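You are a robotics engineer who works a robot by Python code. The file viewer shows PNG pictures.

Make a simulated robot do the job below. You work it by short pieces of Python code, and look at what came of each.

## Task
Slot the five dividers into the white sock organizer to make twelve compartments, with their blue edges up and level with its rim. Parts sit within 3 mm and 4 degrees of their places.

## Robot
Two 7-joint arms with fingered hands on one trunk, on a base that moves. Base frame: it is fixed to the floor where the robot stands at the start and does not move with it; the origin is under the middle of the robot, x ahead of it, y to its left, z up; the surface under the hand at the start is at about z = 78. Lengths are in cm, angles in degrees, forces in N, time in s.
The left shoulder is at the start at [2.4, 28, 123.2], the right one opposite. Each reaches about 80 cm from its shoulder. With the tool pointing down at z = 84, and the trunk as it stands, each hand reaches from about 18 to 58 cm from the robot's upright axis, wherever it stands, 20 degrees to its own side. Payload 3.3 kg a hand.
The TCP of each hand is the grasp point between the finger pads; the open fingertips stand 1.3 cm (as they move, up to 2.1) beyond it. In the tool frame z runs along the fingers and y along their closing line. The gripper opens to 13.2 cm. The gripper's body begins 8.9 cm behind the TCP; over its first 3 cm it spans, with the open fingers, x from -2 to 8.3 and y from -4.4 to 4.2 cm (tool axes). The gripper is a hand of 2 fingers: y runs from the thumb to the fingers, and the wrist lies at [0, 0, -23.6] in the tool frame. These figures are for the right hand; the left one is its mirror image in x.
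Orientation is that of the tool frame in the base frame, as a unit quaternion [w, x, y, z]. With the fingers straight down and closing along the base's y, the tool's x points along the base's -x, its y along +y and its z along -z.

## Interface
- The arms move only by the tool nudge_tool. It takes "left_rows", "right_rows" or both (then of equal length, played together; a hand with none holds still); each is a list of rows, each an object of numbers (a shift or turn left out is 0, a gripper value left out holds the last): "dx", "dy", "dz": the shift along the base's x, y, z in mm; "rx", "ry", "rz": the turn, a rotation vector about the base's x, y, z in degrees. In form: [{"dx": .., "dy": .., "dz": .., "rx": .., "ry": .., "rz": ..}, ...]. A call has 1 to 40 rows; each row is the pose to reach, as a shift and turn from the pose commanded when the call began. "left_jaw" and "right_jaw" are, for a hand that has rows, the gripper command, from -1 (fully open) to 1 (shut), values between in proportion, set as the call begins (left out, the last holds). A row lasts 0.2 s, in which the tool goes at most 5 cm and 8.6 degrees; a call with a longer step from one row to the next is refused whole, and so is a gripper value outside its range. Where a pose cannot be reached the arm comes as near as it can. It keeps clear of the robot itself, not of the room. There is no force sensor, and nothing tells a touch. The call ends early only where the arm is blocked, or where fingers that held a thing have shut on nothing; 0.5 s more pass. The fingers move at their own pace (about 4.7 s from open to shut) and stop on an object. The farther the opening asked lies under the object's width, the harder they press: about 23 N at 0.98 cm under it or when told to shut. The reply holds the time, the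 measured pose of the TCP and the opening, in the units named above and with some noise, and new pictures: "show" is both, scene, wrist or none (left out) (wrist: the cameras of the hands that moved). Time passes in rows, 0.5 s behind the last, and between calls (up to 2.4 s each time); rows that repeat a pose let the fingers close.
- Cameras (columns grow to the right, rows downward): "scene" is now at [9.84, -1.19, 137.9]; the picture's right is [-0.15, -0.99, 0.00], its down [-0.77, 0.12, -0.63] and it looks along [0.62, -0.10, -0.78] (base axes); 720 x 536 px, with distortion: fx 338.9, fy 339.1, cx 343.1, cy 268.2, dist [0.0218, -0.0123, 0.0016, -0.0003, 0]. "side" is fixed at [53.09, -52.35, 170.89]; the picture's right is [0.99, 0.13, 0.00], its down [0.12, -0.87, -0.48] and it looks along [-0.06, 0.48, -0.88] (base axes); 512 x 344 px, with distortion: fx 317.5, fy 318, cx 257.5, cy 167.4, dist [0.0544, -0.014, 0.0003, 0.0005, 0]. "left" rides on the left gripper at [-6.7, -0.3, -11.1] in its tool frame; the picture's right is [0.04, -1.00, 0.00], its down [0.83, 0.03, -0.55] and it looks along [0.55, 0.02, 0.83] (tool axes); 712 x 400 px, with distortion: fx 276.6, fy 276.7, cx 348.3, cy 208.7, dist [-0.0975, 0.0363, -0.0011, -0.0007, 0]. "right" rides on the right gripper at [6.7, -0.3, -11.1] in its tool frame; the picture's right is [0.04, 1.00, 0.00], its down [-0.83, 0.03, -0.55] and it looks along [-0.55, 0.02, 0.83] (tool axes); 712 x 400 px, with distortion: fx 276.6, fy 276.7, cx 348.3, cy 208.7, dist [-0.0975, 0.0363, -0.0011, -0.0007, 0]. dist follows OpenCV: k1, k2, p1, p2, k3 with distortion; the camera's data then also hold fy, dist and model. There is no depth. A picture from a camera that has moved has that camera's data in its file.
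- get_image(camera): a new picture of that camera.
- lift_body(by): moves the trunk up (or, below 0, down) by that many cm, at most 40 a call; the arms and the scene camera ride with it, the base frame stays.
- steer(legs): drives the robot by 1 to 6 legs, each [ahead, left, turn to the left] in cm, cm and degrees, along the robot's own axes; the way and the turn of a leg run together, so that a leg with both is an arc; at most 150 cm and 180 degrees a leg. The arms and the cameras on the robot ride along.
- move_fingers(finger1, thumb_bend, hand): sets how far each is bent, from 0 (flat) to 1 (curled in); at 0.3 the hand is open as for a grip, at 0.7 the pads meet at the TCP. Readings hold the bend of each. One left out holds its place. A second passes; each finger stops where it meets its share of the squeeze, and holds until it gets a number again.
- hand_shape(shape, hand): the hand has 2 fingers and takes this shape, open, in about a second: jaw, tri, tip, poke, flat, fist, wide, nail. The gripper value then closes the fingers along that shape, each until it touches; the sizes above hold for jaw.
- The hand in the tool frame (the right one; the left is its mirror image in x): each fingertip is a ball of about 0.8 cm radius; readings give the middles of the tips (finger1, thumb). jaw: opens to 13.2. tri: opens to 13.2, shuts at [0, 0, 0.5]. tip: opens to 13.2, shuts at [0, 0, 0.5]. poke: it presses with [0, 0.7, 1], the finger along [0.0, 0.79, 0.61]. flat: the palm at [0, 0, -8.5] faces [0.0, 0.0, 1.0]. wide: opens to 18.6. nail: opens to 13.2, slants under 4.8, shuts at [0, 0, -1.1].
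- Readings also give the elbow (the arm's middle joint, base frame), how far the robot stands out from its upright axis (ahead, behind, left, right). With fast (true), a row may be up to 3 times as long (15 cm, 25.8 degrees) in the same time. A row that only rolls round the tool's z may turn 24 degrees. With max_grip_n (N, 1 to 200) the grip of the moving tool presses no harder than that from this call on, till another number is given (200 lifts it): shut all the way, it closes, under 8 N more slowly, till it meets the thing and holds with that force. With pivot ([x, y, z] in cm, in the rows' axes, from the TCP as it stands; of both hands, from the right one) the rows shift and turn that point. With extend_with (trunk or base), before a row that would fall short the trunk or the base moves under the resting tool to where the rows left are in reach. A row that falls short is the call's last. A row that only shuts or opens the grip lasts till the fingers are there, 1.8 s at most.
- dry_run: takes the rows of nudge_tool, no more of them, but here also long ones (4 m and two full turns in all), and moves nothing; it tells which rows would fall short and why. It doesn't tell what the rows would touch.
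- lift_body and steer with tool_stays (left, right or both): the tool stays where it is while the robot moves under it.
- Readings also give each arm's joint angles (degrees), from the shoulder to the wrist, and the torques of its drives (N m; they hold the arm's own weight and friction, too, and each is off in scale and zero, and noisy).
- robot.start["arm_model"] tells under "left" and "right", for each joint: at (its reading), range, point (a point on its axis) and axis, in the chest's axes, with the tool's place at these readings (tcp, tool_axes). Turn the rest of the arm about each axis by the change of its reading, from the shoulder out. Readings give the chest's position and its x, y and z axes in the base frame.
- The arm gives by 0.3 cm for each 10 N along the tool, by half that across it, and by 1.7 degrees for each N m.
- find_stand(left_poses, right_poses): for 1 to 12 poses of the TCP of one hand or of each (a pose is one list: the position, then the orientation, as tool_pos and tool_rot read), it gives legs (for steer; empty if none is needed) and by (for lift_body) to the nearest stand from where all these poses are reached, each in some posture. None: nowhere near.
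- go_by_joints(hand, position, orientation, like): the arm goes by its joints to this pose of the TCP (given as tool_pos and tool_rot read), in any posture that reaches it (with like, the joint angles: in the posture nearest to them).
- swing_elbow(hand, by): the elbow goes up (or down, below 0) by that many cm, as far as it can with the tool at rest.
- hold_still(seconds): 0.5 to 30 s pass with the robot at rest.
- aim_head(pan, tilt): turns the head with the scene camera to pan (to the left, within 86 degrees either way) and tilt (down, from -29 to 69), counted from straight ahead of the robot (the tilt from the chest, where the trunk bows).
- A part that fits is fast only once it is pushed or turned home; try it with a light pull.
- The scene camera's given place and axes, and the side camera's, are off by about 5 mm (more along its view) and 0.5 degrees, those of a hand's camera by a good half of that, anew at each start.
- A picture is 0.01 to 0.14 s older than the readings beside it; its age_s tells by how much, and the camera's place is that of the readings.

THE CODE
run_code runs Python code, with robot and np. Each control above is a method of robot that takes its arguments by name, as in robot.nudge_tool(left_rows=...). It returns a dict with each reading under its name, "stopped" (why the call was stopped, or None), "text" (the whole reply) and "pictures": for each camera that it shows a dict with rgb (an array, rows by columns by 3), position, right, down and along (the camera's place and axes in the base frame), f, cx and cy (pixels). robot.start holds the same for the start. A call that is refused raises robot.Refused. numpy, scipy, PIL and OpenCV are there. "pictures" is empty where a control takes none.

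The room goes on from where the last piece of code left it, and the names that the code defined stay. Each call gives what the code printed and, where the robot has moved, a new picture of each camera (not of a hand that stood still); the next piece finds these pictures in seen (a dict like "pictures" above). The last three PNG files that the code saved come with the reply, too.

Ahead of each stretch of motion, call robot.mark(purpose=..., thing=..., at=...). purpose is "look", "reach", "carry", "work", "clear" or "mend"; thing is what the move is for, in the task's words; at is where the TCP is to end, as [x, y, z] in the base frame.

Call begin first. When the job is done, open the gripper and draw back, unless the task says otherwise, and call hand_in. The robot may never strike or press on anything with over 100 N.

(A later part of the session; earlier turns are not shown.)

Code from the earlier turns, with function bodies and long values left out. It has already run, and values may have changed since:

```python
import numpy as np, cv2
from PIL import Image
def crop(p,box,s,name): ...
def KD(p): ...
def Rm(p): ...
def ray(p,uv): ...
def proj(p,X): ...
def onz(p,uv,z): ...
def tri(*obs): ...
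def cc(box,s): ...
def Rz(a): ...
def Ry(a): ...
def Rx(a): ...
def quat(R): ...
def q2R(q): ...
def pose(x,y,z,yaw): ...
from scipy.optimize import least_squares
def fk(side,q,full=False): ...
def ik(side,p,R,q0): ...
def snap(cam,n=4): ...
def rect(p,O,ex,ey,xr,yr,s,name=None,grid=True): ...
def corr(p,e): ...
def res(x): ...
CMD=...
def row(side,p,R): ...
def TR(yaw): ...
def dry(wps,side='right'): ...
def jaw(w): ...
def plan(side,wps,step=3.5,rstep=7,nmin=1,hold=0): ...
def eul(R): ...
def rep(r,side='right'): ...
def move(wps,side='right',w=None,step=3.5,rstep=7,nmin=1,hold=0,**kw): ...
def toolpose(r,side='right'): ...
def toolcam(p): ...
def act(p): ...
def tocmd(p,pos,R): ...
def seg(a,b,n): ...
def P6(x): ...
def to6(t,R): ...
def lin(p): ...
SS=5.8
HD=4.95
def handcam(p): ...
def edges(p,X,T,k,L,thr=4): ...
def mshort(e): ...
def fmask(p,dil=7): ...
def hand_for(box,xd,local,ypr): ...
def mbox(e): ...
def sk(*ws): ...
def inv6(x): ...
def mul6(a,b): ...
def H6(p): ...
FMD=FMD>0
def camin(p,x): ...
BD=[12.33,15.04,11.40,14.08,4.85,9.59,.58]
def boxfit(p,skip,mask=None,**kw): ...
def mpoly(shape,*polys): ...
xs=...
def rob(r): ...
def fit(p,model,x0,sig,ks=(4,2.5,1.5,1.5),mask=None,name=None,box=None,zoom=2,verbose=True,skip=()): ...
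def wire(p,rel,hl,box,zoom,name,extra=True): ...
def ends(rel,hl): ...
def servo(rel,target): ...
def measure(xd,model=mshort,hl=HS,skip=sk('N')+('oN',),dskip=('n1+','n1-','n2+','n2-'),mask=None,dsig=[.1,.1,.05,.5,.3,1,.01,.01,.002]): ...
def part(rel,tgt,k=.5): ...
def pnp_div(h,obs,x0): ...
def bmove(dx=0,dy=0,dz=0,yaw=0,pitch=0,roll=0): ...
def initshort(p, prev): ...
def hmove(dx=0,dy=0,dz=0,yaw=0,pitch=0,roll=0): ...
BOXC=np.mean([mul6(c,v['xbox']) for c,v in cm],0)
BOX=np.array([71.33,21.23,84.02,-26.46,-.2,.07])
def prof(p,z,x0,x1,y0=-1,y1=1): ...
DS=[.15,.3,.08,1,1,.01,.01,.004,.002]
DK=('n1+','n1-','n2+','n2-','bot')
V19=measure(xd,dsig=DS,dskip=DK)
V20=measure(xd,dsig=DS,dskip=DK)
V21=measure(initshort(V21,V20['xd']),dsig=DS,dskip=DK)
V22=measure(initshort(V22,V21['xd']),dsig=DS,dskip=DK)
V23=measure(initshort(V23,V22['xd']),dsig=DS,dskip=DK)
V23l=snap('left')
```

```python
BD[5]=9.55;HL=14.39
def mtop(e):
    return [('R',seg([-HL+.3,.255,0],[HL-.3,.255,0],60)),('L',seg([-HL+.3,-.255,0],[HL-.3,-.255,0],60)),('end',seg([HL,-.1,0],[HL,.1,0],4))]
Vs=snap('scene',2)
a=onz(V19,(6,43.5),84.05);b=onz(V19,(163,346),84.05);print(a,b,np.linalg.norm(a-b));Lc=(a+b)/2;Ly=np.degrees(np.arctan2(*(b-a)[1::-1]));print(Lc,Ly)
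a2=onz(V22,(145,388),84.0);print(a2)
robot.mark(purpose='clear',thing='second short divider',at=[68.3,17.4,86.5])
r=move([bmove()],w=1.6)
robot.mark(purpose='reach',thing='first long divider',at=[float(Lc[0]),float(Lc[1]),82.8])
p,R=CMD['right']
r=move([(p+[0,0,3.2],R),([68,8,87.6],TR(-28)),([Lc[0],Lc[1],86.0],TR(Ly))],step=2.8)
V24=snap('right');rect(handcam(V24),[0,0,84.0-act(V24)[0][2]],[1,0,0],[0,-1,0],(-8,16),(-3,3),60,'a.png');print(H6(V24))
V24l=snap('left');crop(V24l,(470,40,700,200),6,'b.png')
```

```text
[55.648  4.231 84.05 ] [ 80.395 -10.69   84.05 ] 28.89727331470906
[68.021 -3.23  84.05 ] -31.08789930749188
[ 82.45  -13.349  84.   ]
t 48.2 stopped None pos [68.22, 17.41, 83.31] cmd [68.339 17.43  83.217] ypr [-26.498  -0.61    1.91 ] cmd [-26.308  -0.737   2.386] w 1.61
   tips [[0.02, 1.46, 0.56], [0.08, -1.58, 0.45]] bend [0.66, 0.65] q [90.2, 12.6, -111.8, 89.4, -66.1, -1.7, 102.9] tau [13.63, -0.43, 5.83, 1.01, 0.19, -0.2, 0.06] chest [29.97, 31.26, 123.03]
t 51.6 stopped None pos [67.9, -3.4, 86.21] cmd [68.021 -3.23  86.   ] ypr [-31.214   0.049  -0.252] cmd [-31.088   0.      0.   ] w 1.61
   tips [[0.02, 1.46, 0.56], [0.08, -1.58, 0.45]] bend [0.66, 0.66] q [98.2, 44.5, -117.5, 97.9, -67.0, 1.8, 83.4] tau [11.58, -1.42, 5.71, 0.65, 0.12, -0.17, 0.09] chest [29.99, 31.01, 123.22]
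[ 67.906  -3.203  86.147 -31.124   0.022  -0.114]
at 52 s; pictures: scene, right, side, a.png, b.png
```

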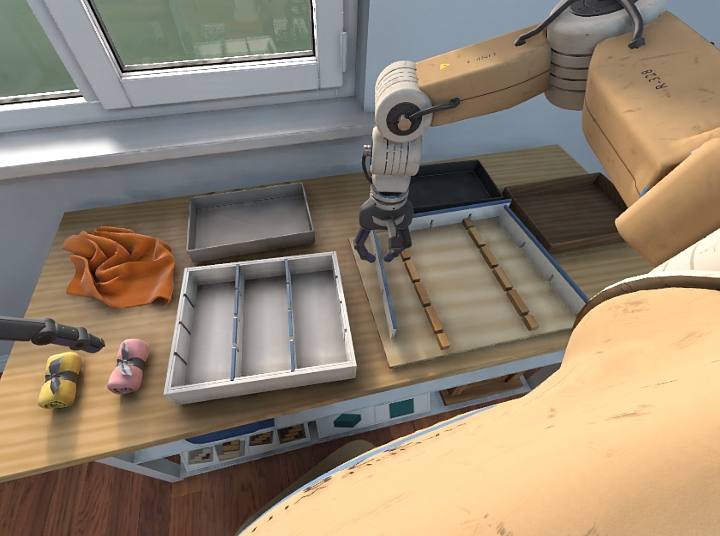

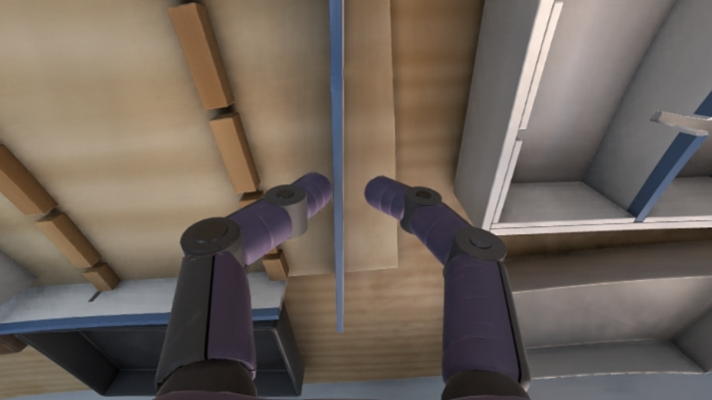

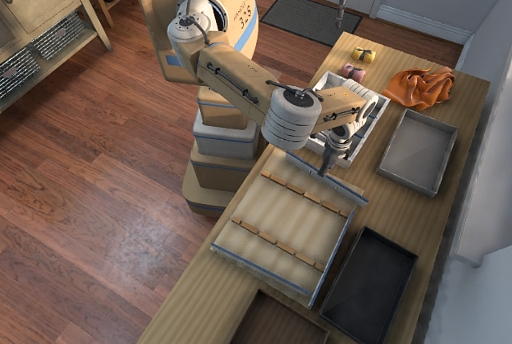

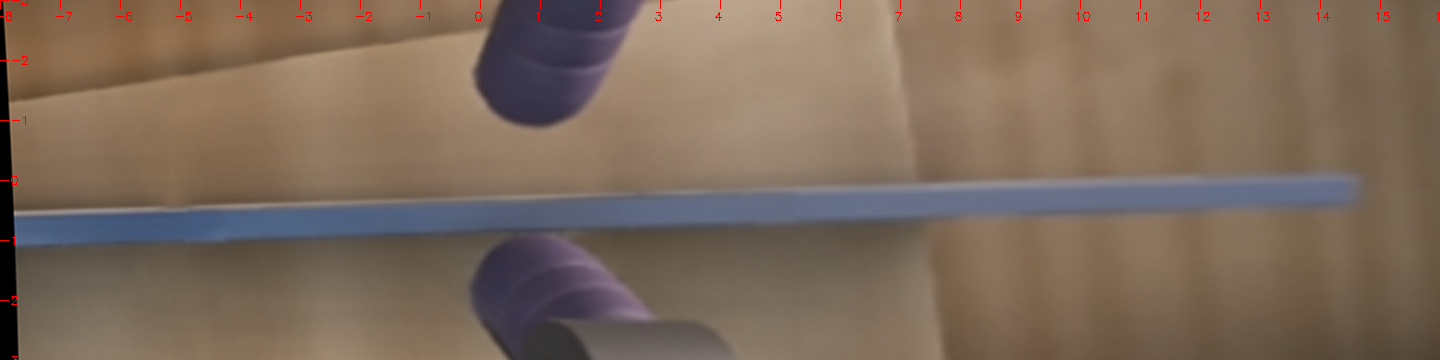

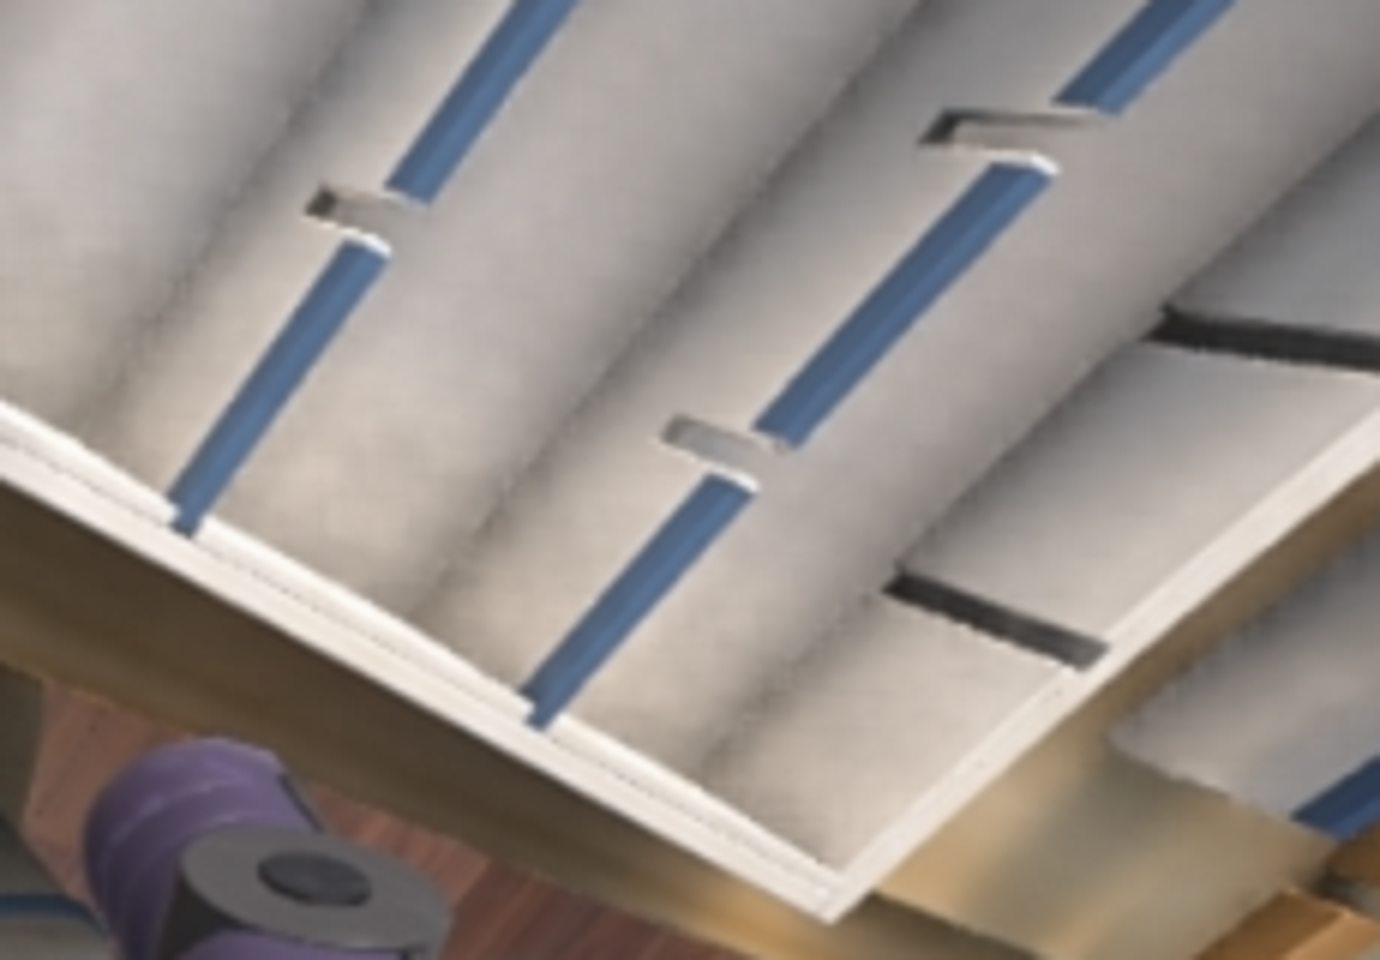

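```python
t1=hmove(dx=.24,dy=-.58,dz=-.5,yaw=1.7,roll=2.5)
r=move([t1,(t1[0]+[0,0,-3.2],t1[1])],step=.8,rstep=2)
V25=snap('right');rect(handcam(V25),[0,0,1.55],[1,0,0],[0,-1,0],(-8,16),(-3,3),60,'a.png');print(H6(V25))
```

```text
t 53.0 stopped None pos [67.85, -3.99, 82.52] cmd [67.927 -3.85  82.3  ] ypr [-29.436  -0.083   2.391] cmd [-29.388   0.      2.5  ] w 1.61
   tips [[0.02, 1.46, 0.56], [0.08, -1.58, 0.45]] bend [0.66, 0.66] q [92.6, 46.4, -118.3, 95.2, -60.4, -1.0, 77.1] tau [12.12, -0.12, 5.6, 1.29, 0.26, -0.25, 0.09] chest [29.99, 30.99, 123.22]
[ 67.931  -3.755  82.522 -29.416   0.003   2.395]
at 53 s; pictures: scene, right, side, a.png
```

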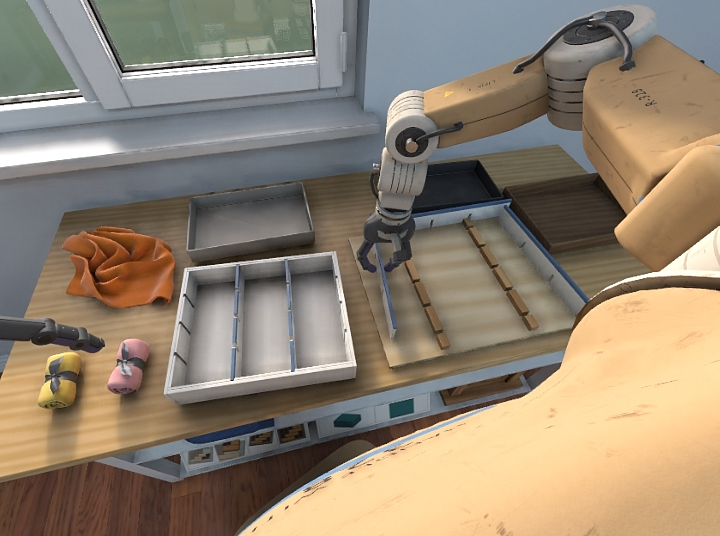

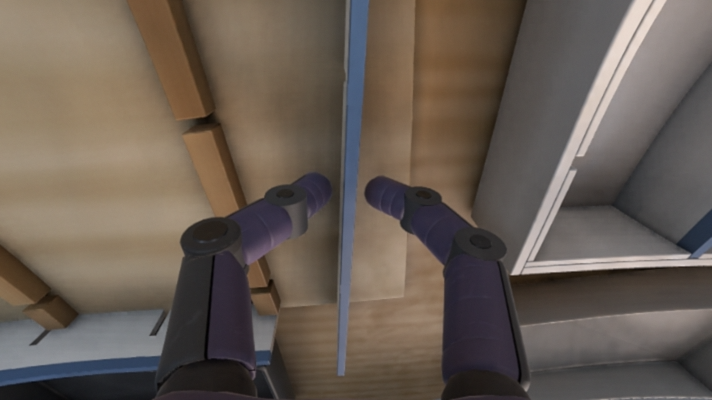

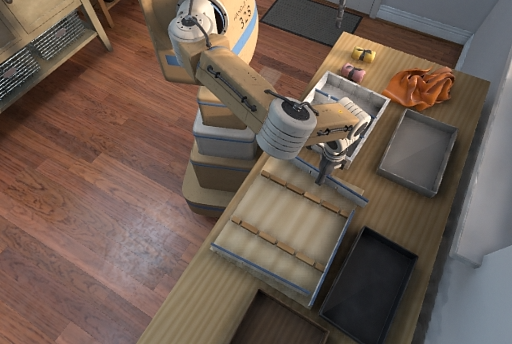

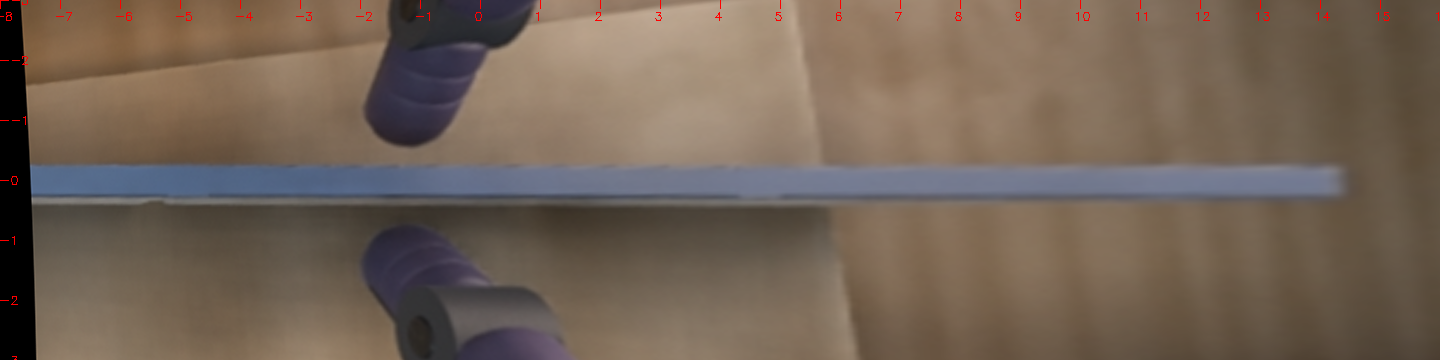

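```python
r=move([hmove()],w=0)
V26=snap('right');h=handcam(V26)
ims=[rect(h,[0,0,1.55+z],[1,0,0],[0,1,0],(-8,16),(-1.2,1.2),65) for z in (0,-HD)];Image.fromarray(np.vstack(ims)).save('a.png')
crop(V26,(320,0,390,390),4,'b.png')
```

```text
t 54.3 stopped None pos [67.83, -3.99, 82.49] cmd [67.927 -3.85  82.3  ] ypr [-29.438  -0.164   2.531] cmd [-29.388   0.      2.5  ] w 0.01
   tips [[-0.03, 0.75, 0.52], [-0.01, -0.69, 0.48]] bend [0.7, 0.71] q [92.5, 46.5, -118.3, 95.3, -60.3, -1.2, 77.1] tau [11.99, -0.73, 5.77, 1.24, 0.19, -0.22, 0.08] chest [29.99, 30.99, 123.22]
at 54 s; pictures: scene, right, side, a.png, b.png
```

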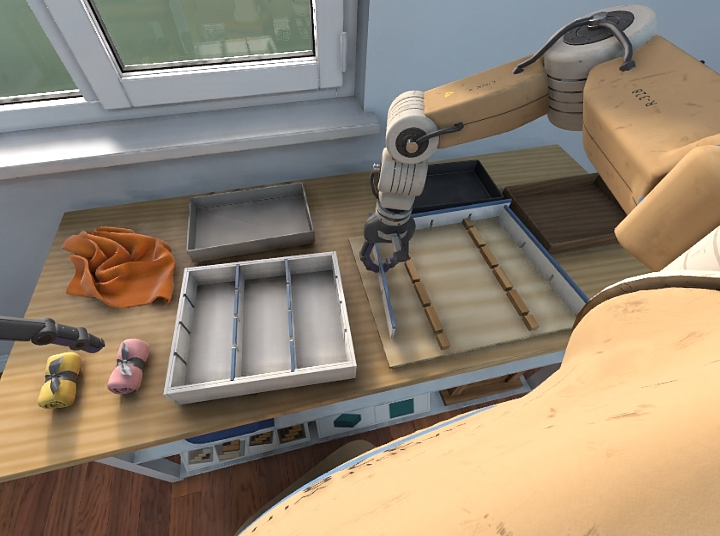

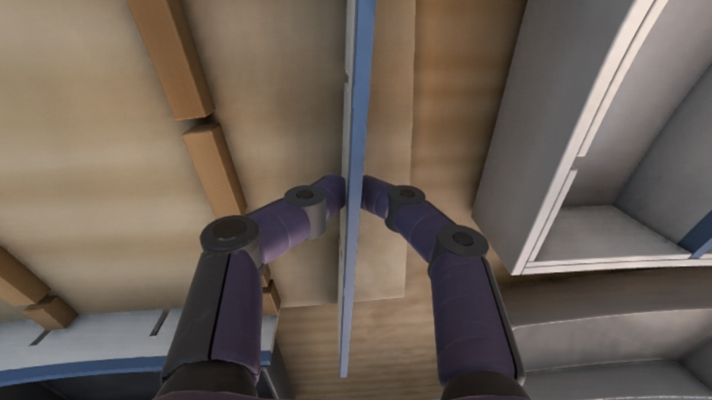

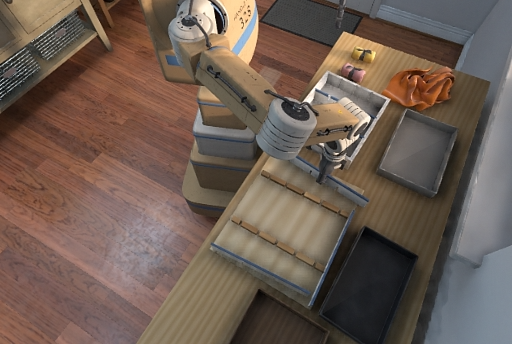

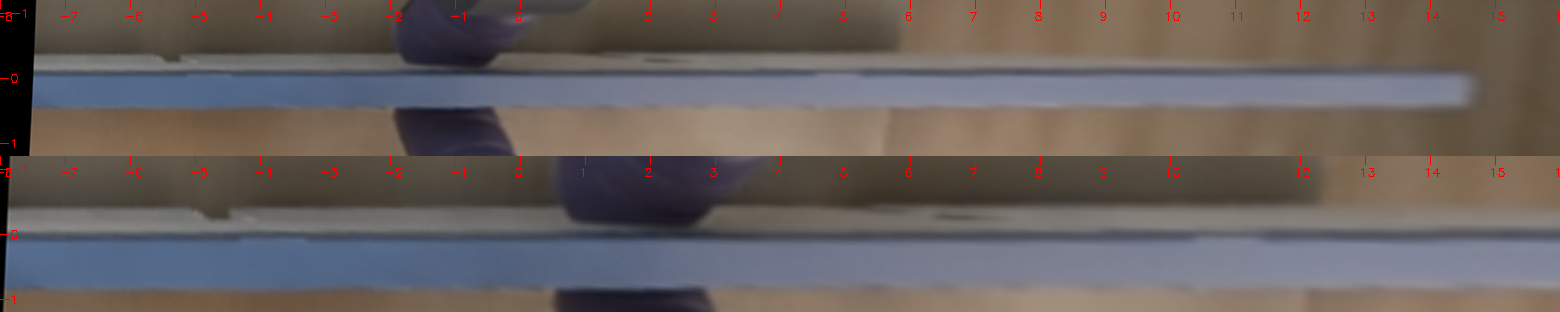

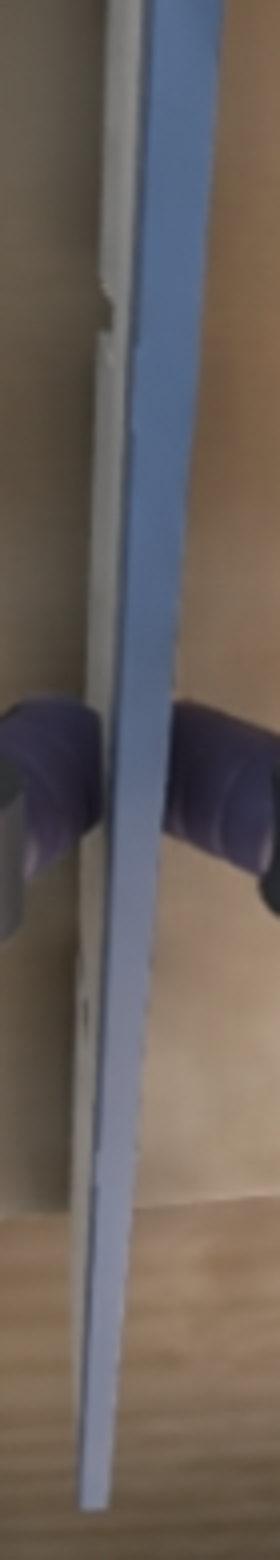

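```python
def mlong(e):
    t=e[0]/2
    return [('R',seg([-9,t,0],[HL-.4,t,0],40)),('band+',seg([-9,-t,-.78],[-2,-t,-.78],16)+seg([1,-t,-.78],[HL-.6,-t,-.78],16)),
      ('bot',seg([-8,-.245,-HD],[-5.3,-.245,-HD],8)+seg([-4.2,-.245,-HD],[0,-.245,-HD],12)+seg([5.6,-.245,-HD],[HL-.4,-.245,-HD],20)),('end',seg([HL,-.1,0],[HL,.1,0],4))]
SGL=[.03,.5,.08,2,.3,3,.01]
xd=fit(handcam(V26),mlong,[0.0,.19,1.65,0,0,-4.2,.505],SGL,ks=(2,1.5,1.2));print(xd)
tg=hand_for(BOXC,xd,[SS,0,HD+.9],[90,0,0]);print(tg[0],eul(tg[1]))
p,R=CMD['right']
wps=[(p+[0,0,3],R),(p+[0,0,6.6],R),([71.5,7,89.6],Rz(45)@R),tg];print(dry(wps+[(tg[0]-[0,0,6.2],tg[1])]))
robot.mark(purpose='carry',thing='first long divider',at=[float(tg[0][0]),float(tg[0][1]),82.3])
r=move(wps[:2],step=1.8)
r=move(wps[2:])
V27=snap('right');V27s=snap('scene');crop(V27s,(155,220,375,410),7,'b.png')
```

```text
res {'R': (37, 0.06), 'band+': (28, -0.03), 'bot': (39, 0.02), 'end': (4, 0.0)} mad 0.11
[-0.001  0.184  1.648 -0.096  0.041 -4.021  0.511]
[76.591 18.595 88.043] [63.569 -0.223  3.75 ]
every row is in reach
t 55.5 stopped None pos [67.84, -3.91, 89.06] cmd [67.927 -3.85  88.9  ] ypr [-29.441  -0.304   2.45 ] cmd [-29.388   0.      2.5  ] w 0.01
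   tips [[-0.03, 0.75, 0.52], [-0.01, -0.69, 0.48]] bend [0.7, 0.71] q [103.4, 48.8, -117.2, 102.0, -68.3, 4.3, 81.2] tau [11.45, -2.19, 5.98, 0.35, 0.14, -0.1, 0.05] chest [29.88, 31.23, 122.96]
t 59.0 stopped None pos [76.6, 18.66, 88.17] cmd [76.591 18.595 88.043] ypr [63.485 -0.519  3.452] cmd [63.569 -0.223  3.75 ] w 0.01
   tips [[-0.03, 0.75, 0.52], [-0.01, -0.69, 0.48]] bend [0.7, 0.71] q [100.0, -3.5, -129.9, 56.7, -58.2, 32.0, 1.6] tau [15.93, 0.54, 4.26, -1.26, 0.18, -0.19, 0.09] chest [29.97, 31.25, 123.02]
at 59 s; pictures: scene, right, side, b.png
```

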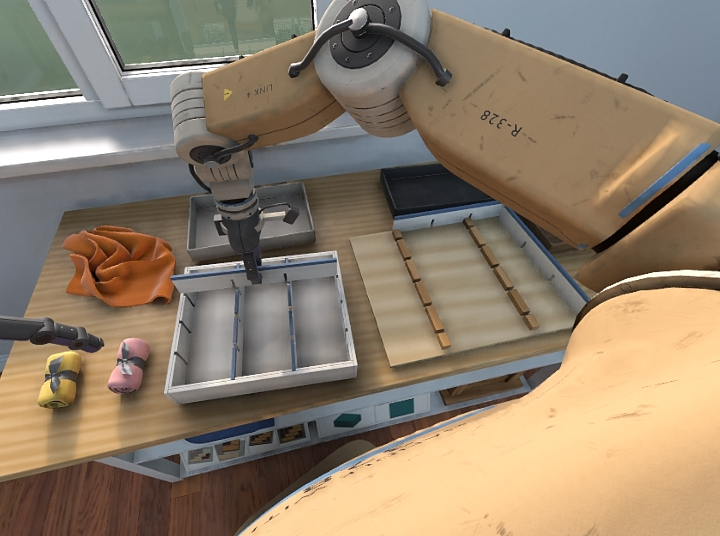

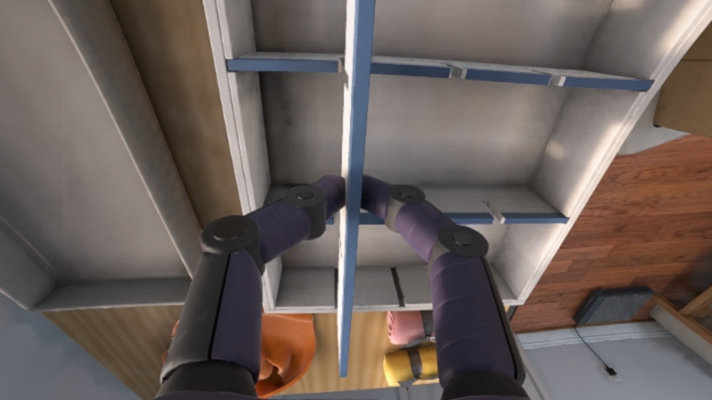

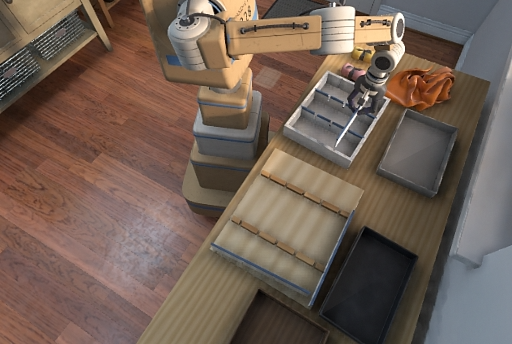

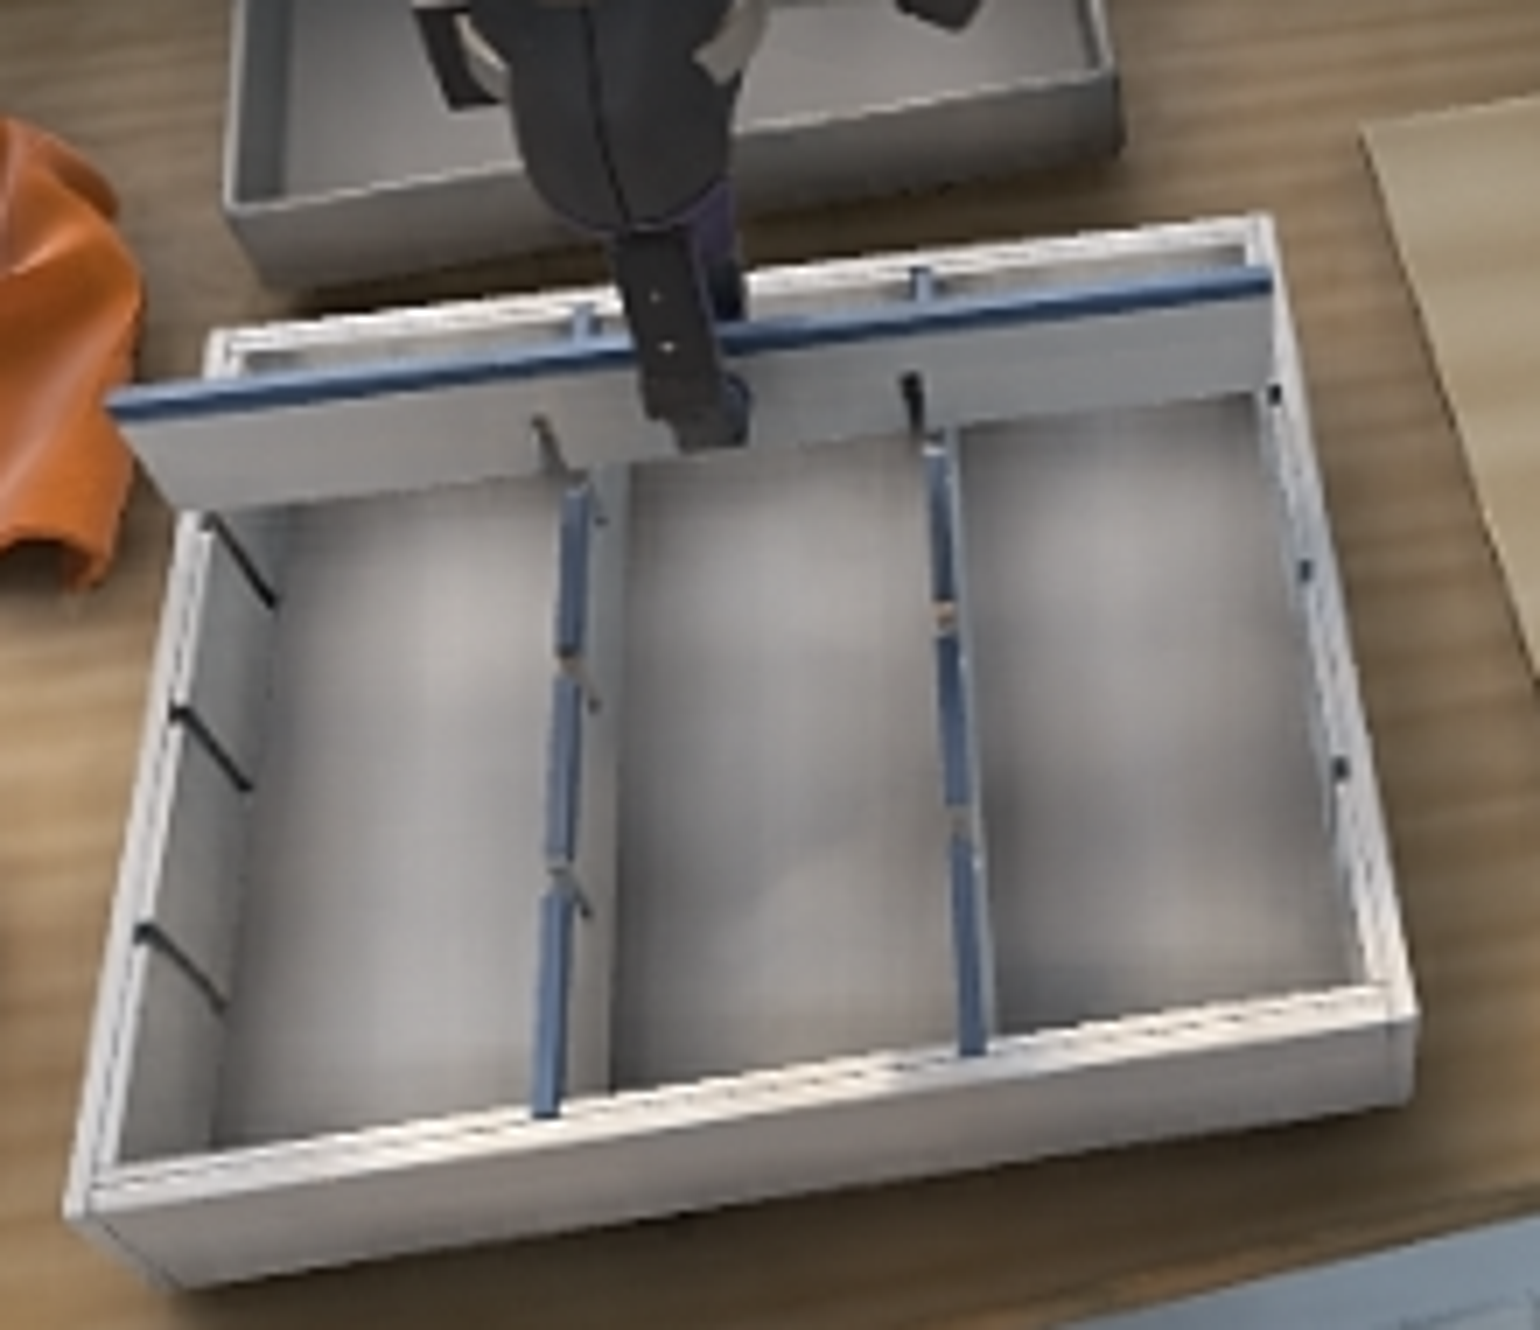

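```python
PLACED=[]
def mbox2(e):
    m=mbox(e);c=4.775;sg=[(-11,-SS-.7),(-SS+.7,-.7),(.7,SS-.7),(SS+.7,11)]
    for nm,y in (('s1',c),('s2',-c)):
        m.append((nm+'t',sum([seg([a,y+.255,0],[b,y+.255,0],3) for a,b in sg],[])))
        m.append((nm+'b',sum([seg([a,y-.255,-.78],[b,y-.255,-.78],3) for a,b in sg],[])))
    return m
def mlongS(e):
    t=.25;m=[('top',seg([-HL+.5,-t,0],[-2,-t,0],20)+seg([6,-t,0],[HL-.5,-t,0],15)),('band',seg([-HL+.5,t,-.78],[-2,t,-.78],20)+seg([3,t,-.78],[HL-.5,t,-.78],20)),
      ('eL',seg([HL,t,-.2],[HL,t,-4.2],12)),('eRb',seg([-HL,t,-.15],[-HL,t,-.55],4)),('eR',seg([-HL,t,-1.4],[-HL,t,-4.4],6))]
    return m
def divmask(p,rel,hl,dil=5):
    t,R=P6(rel);pts=np.array([[x,y,z] for x in np.linspace(-hl,hl,9) for y in (-.25,.25) for z in (0,-HD)])@R.T+t
    m=np.zeros(p['rgb'].shape[:2],np.uint8);cv2.fillConvexPoly(m,cv2.convexHull(proj(p,pts).round().astype(np.int32)),1)
    return cv2.dilate(m,np.ones((dil,dil),np.uint8))>0
def multifit(views,x0,sig,ks=(3,2,1.2,1.2)):
    x=np.array(x0,float);x0=x.copy();sig=np.array(sig,float);M=[]
    for p,m in views: M.append((np.array([a for k,v in m for a,b in v]),np.array([b for k,v in m for a,b in v]),np.array([k for k,v in m for _ in v])))
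    for k in ks:
        t,R=P6(x);E=[edges(p,X@R.T+t,T@R.T,k,L,thr=3) for (p,_),(X,T,L) in zip(views,M)]
        def rr(x):
            t,R=P6(x);return [((proj(p,X@R.T+t)-e)*n).sum(1)[ok] for (p,_),(X,T,L),(e,n,ok) in zip(views,M,E)]
        x=least_squares(lambda x:np.r_[rob(np.concatenate(rr(x))/.3),(x-x0)/sig],x,x_scale=sig).x
    for rs,(X,T,L),(e,n,ok) in zip(rr(x),M,E): print('  res',{str(l):(int((L[ok]==l).sum()),round(float(np.median(rs[L[ok]==l])),2)) for l in dict.fromkeys(L[ok])})
    return x
def mlongmeasure(xd,pics=True,ks=(3,2,1.2,1.2)):
    global xs
    p=snap('right',3);s=snap('scene',3);h=handcam(p)
    x=fit(h,mbox2,np.r_[mul6(inv6(H6(p)),BOX),BD],[1,1,1,2,.3,.3]+[.002]*7,ks=(4,2.5,1.5,1.2),mask=FMD,skip=sk('R')+('oR','fF','fN','fL','gF+','gF-','gN+','gN-'),verbose=pics,name='a.png' if pics else None)
    rel0=mul6(inv6(x),xd)
    cs=camin(s,xs);t,R=P6(rel0);u=proj(cs,t)[0]
    mk=divmask(cs,rel0,HL,7);mk[:int(u[1])+15,int(u[0])-24:int(u[0])+14]=True
    xs=fit(s,mbox,np.r_[xs[:6],BD],[.3,.3,.3,.3,.1,.1]+[.002]*7,ks=(3,1.5,1.2),mask=mk,skip=sk('N','R')+('fF','gF+','gF-','fL'),verbose=pics)
    cs=camin(s,xs)
    rel=multifit([(camin(h,x),mlong([.507])),(cs,mlongS(0))],rel0,[1,1,1,2,3,3],ks)
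    p['xbox']=x;p['rel']=rel;p['xd']=mul6(x,rel);p['s']=s
    print('inhand',p['xd'],'box',mul6(H6(p),x),'\nrel0',rel0,'\nrel ',rel,'ends',*ends(rel,HL))
    wire(cs,rel,HL,(155,235,375,385),7,'b.png')
    return p
V27=mlongmeasure(xd)
```

```text
res {'oF': (19, 0.02), 'iF': (12, -0.01), 'oN': (38, 0.04), 'iN': (18, -0.57), 'oL': (26, 0.04), 'iL': (21, -0.01), 'gL-': (6, -0.03), 'gL+': (6, 0.26), 's1t': (4, 0.12), 's1b': (4, 0.51), 's2t': (11, -0.41), 's2b': (11, 0.14)} mad 0.11
  res {'oF': (37, -0.02), 'oN': (50, -0.03), 'oL': (36, 0.08), 'iL': (30, -0.12), 'gL-': (17, -0.0), 'gL+': (18, 0.11), 'oR': (42, -0.02)} mad 0.09
  res {'R': (35, -0.06), 'band+': (28, 0.13), 'bot': (39, -0.04), 'end': (4, 0.01)}
  res {'top': (13, -0.03), 'band': (40, -0.01), 'eL': (12, -0.11), 'eRb': (4, -0.05), 'eR': (6, 0.13)}
inhand [-0.063  0.188  1.632 -0.081 -0.113 -4.229] box [ 71.438  21.156  83.996 -26.484   0.085   0.325] 
rel0 [ 5.574  0.283  5.85  90.088 -0.12  -0.827] 
rel  [ 5.569  0.222  5.833 90.095 -0.275 -1.035] ends [ 5.635 14.636  0.953] [  5.682 -14.144   0.815]
at 59 s; pictures: a.png, b.png
```

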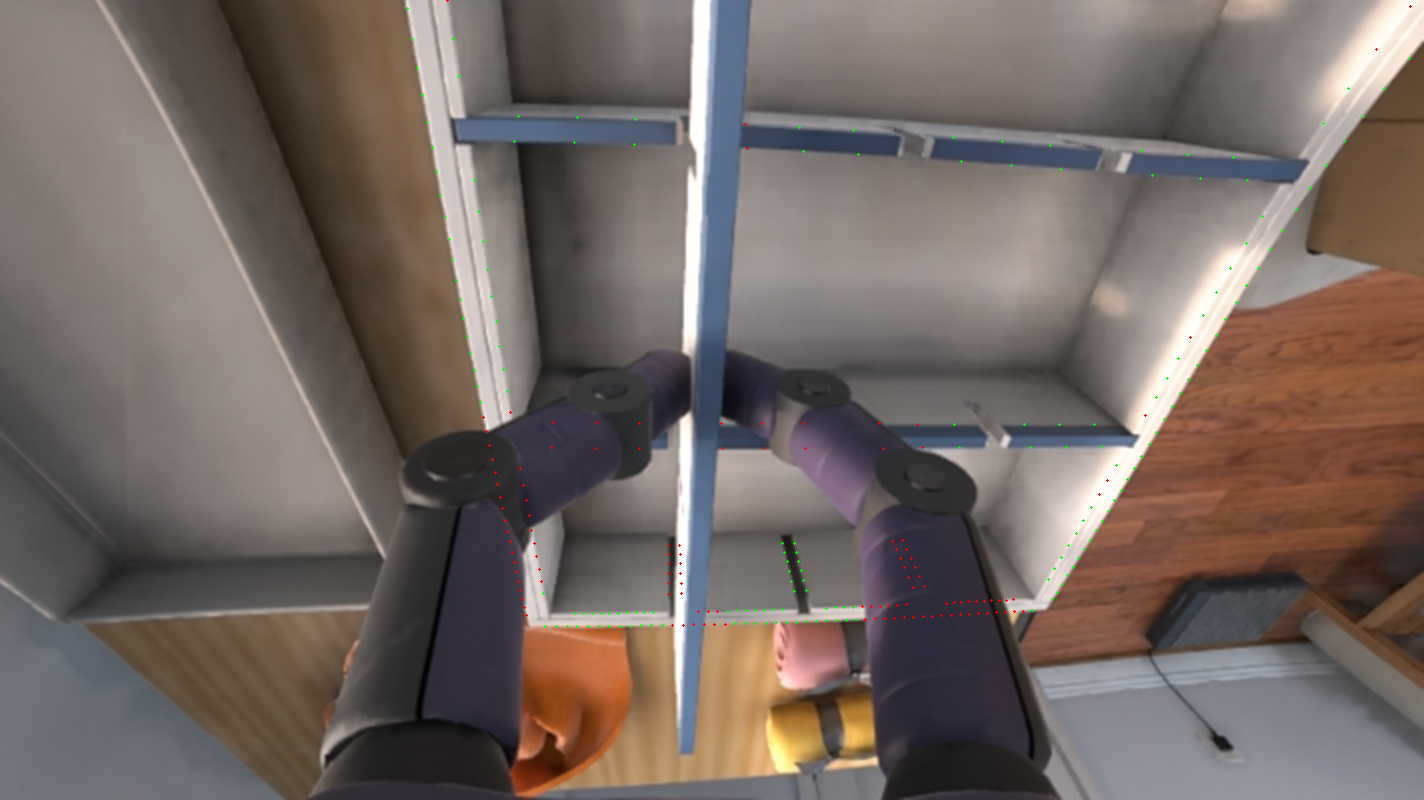

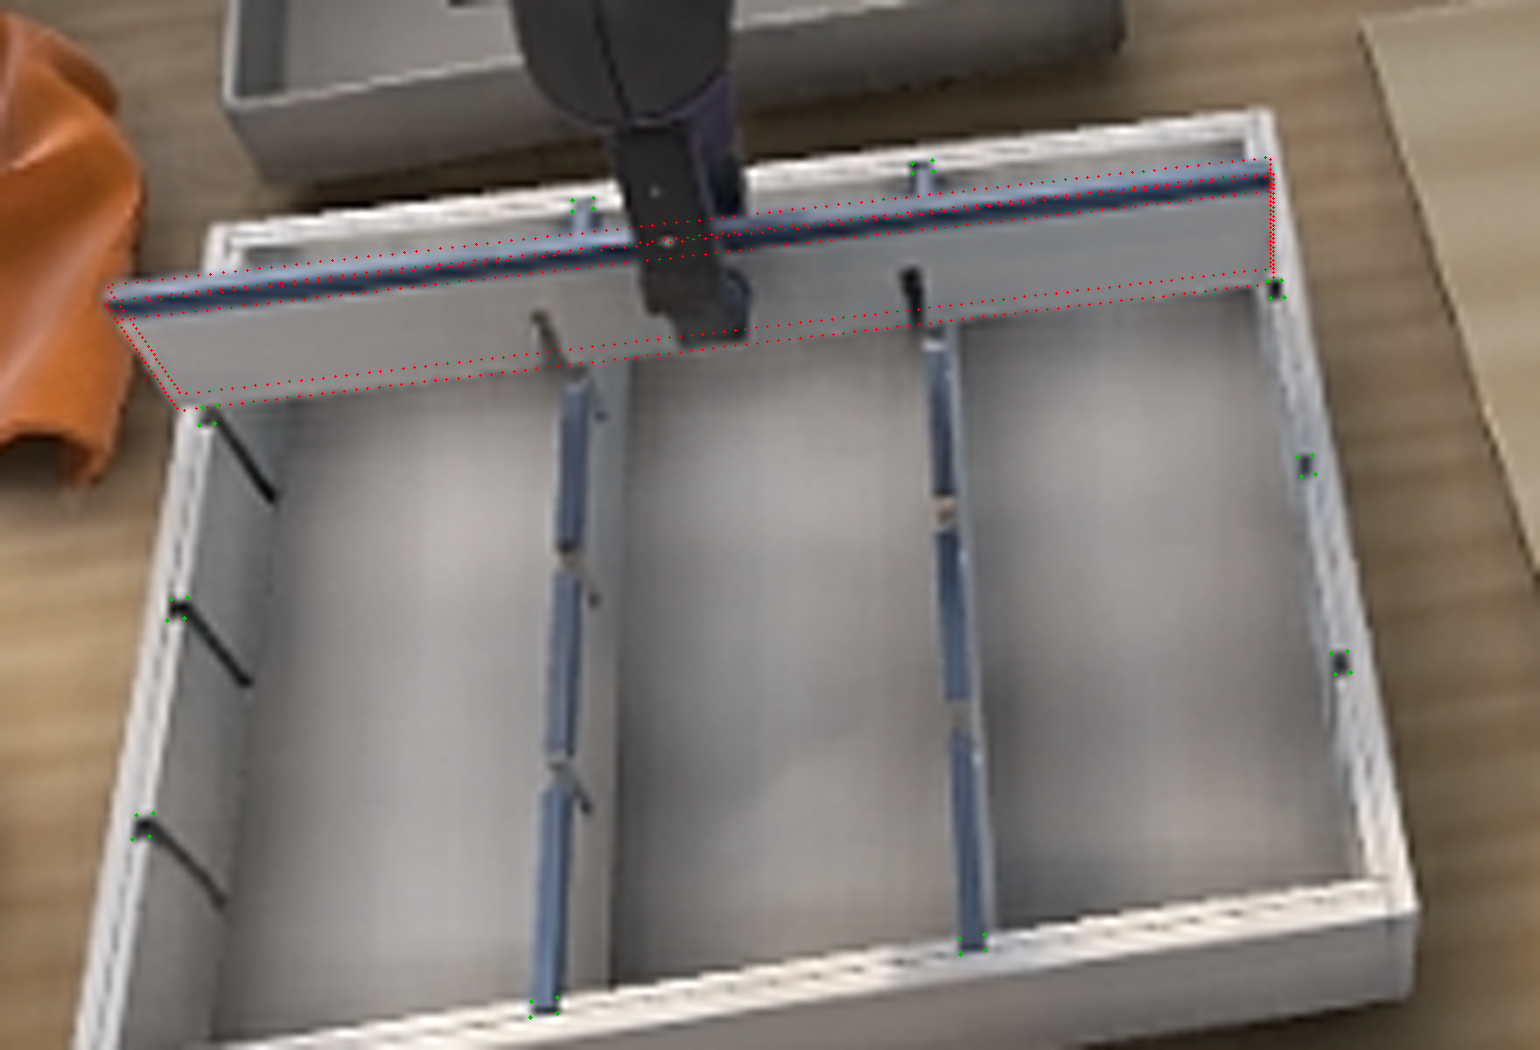

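```python
rel=V27['rel'].copy();rel[1]+=.02;rel[5]+=.1
r=move([servo(rel,[SS,0,HD+.25,90,0,0])],step=.4,nmin=2)
V28=mlongmeasure(V27['xd'],pics=False)
```

```text
t 60.3 stopped None pos [76.51, 18.05, 87.43] cmd [76.661 18.281 87.406] ypr [63.653 -0.144  4.362] cmd [63.475  0.053  4.685] w 0.01
   tips [[-0.03, 0.75, 0.52], [-0.01, -0.69, 0.48]] bend [0.7, 0.71] q [98.8, -3.9, -131.2, 54.3, -57.9, 33.9, 0.2] tau [15.87, 0.27, 3.95, -1.18, 0.15, -0.11, 0.08] chest [29.97, 31.24, 123.02]
  res {'R': (36, -0.07), 'band+': (28, 0.2), 'bot': (39, -0.02), 'end': (4, 0.01)}
  res {'top': (11, 0.01), 'band': (40, -0.03), 'eL': (11, -0.1), 'eRb': (4, 0.0), 'eR': (5, 0.92)}
inhand [-0.063  0.185  1.626 -0.091 -0.142 -4.168] box [ 71.41   21.048  84.026 -26.423   0.069   0.257] 
rel0 [ 5.836 -0.224  5.12  90.006  0.049  0.048] 
rel  [ 5.838 -0.225  5.114 89.994  0.022  0.109] ends [ 5.83  14.163  0.158] [  5.828 -14.617   0.169]
at 60 s; pictures: scene, right, side, b.png
```

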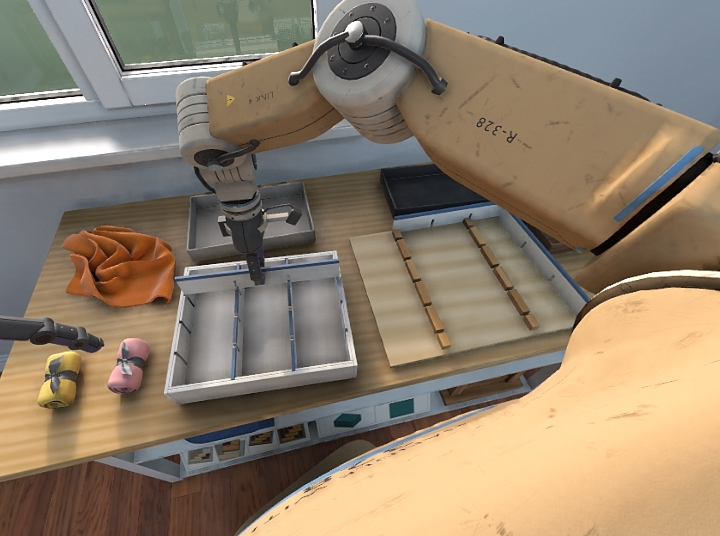

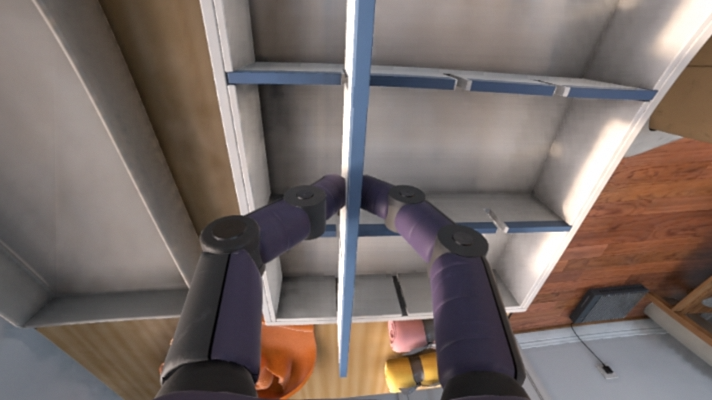

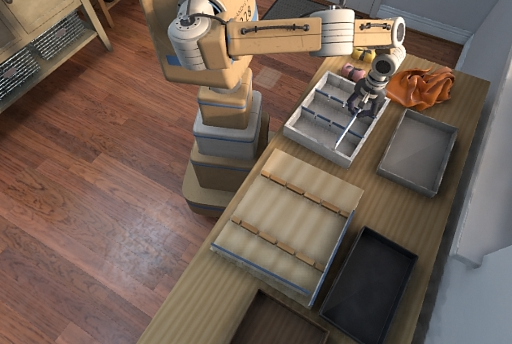

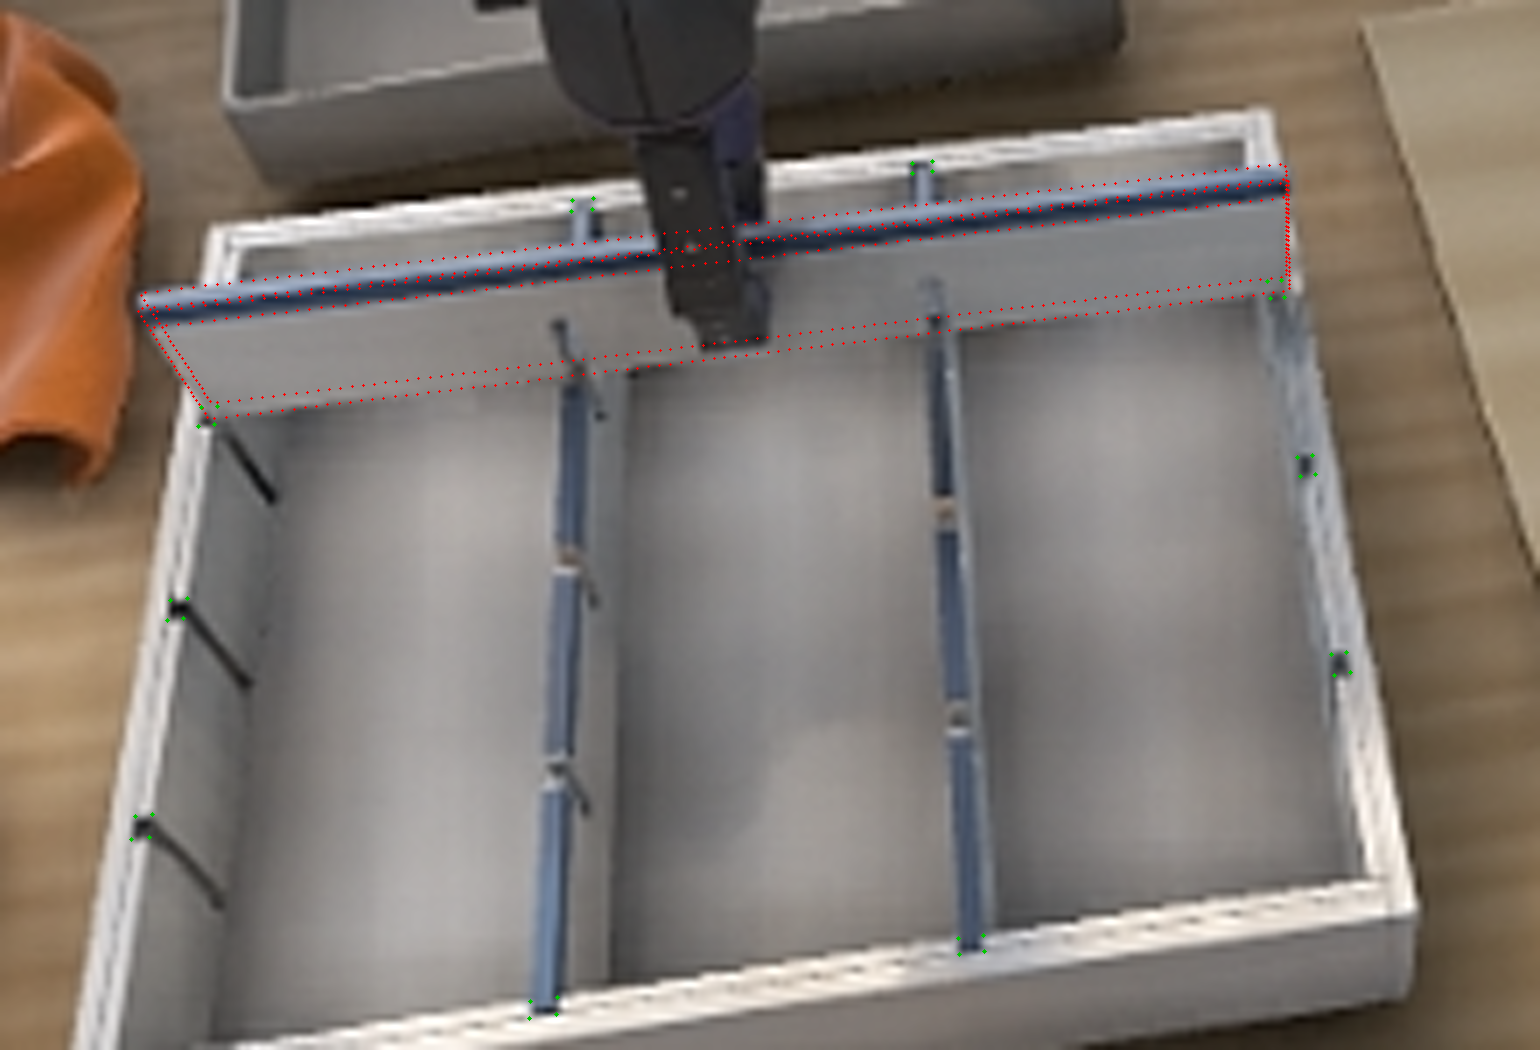

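```python
r=move([bmove(dx=-.02,dy=.2,dz=-.03)],nmin=2)
V29=mlongmeasure(V28['xd'],pics=False)
```

```text
t 61.0 stopped None pos [76.6, 18.32, 87.54] cmd [76.732 18.468 87.376] ypr [63.656 -0.047  4.423] cmd [63.475  0.053  4.685] w 0.01
   tips [[-0.03, 0.75, 0.52], [-0.01, -0.69, 0.48]] bend [0.7, 0.71] q [98.8, -4.3, -131.3, 54.0, -58.0, 34.2, 0.1] tau [16.01, -0.33, 3.93, -1.22, 0.06, -0.2, 0.08] chest [29.97, 31.25, 123.02]
  res {'R': (36, -0.06), 'band+': (28, 0.18), 'bot': (39, -0.04), 'end': (4, 0.03)}
  res {'top': (9, 0.05), 'band': (40, -0.05), 'eL': (10, 0.03), 'eRb': (4, -0.2), 'eR': (6, 0.34)}
inhand [-0.05   0.186  1.622 -0.085 -0.129 -4.189] box [ 71.323  21.216  83.976 -26.537   0.117   0.258] 
rel0 [ 5.762 -0.083  5.189 90.072  0.035  0.184] 
rel  [ 5.76  -0.069  5.185 90.079  0.047  0.163] ends [ 5.726 14.316  0.223] [  5.766 -14.464   0.247]
at 61 s; pictures: scene, side, b.png
```

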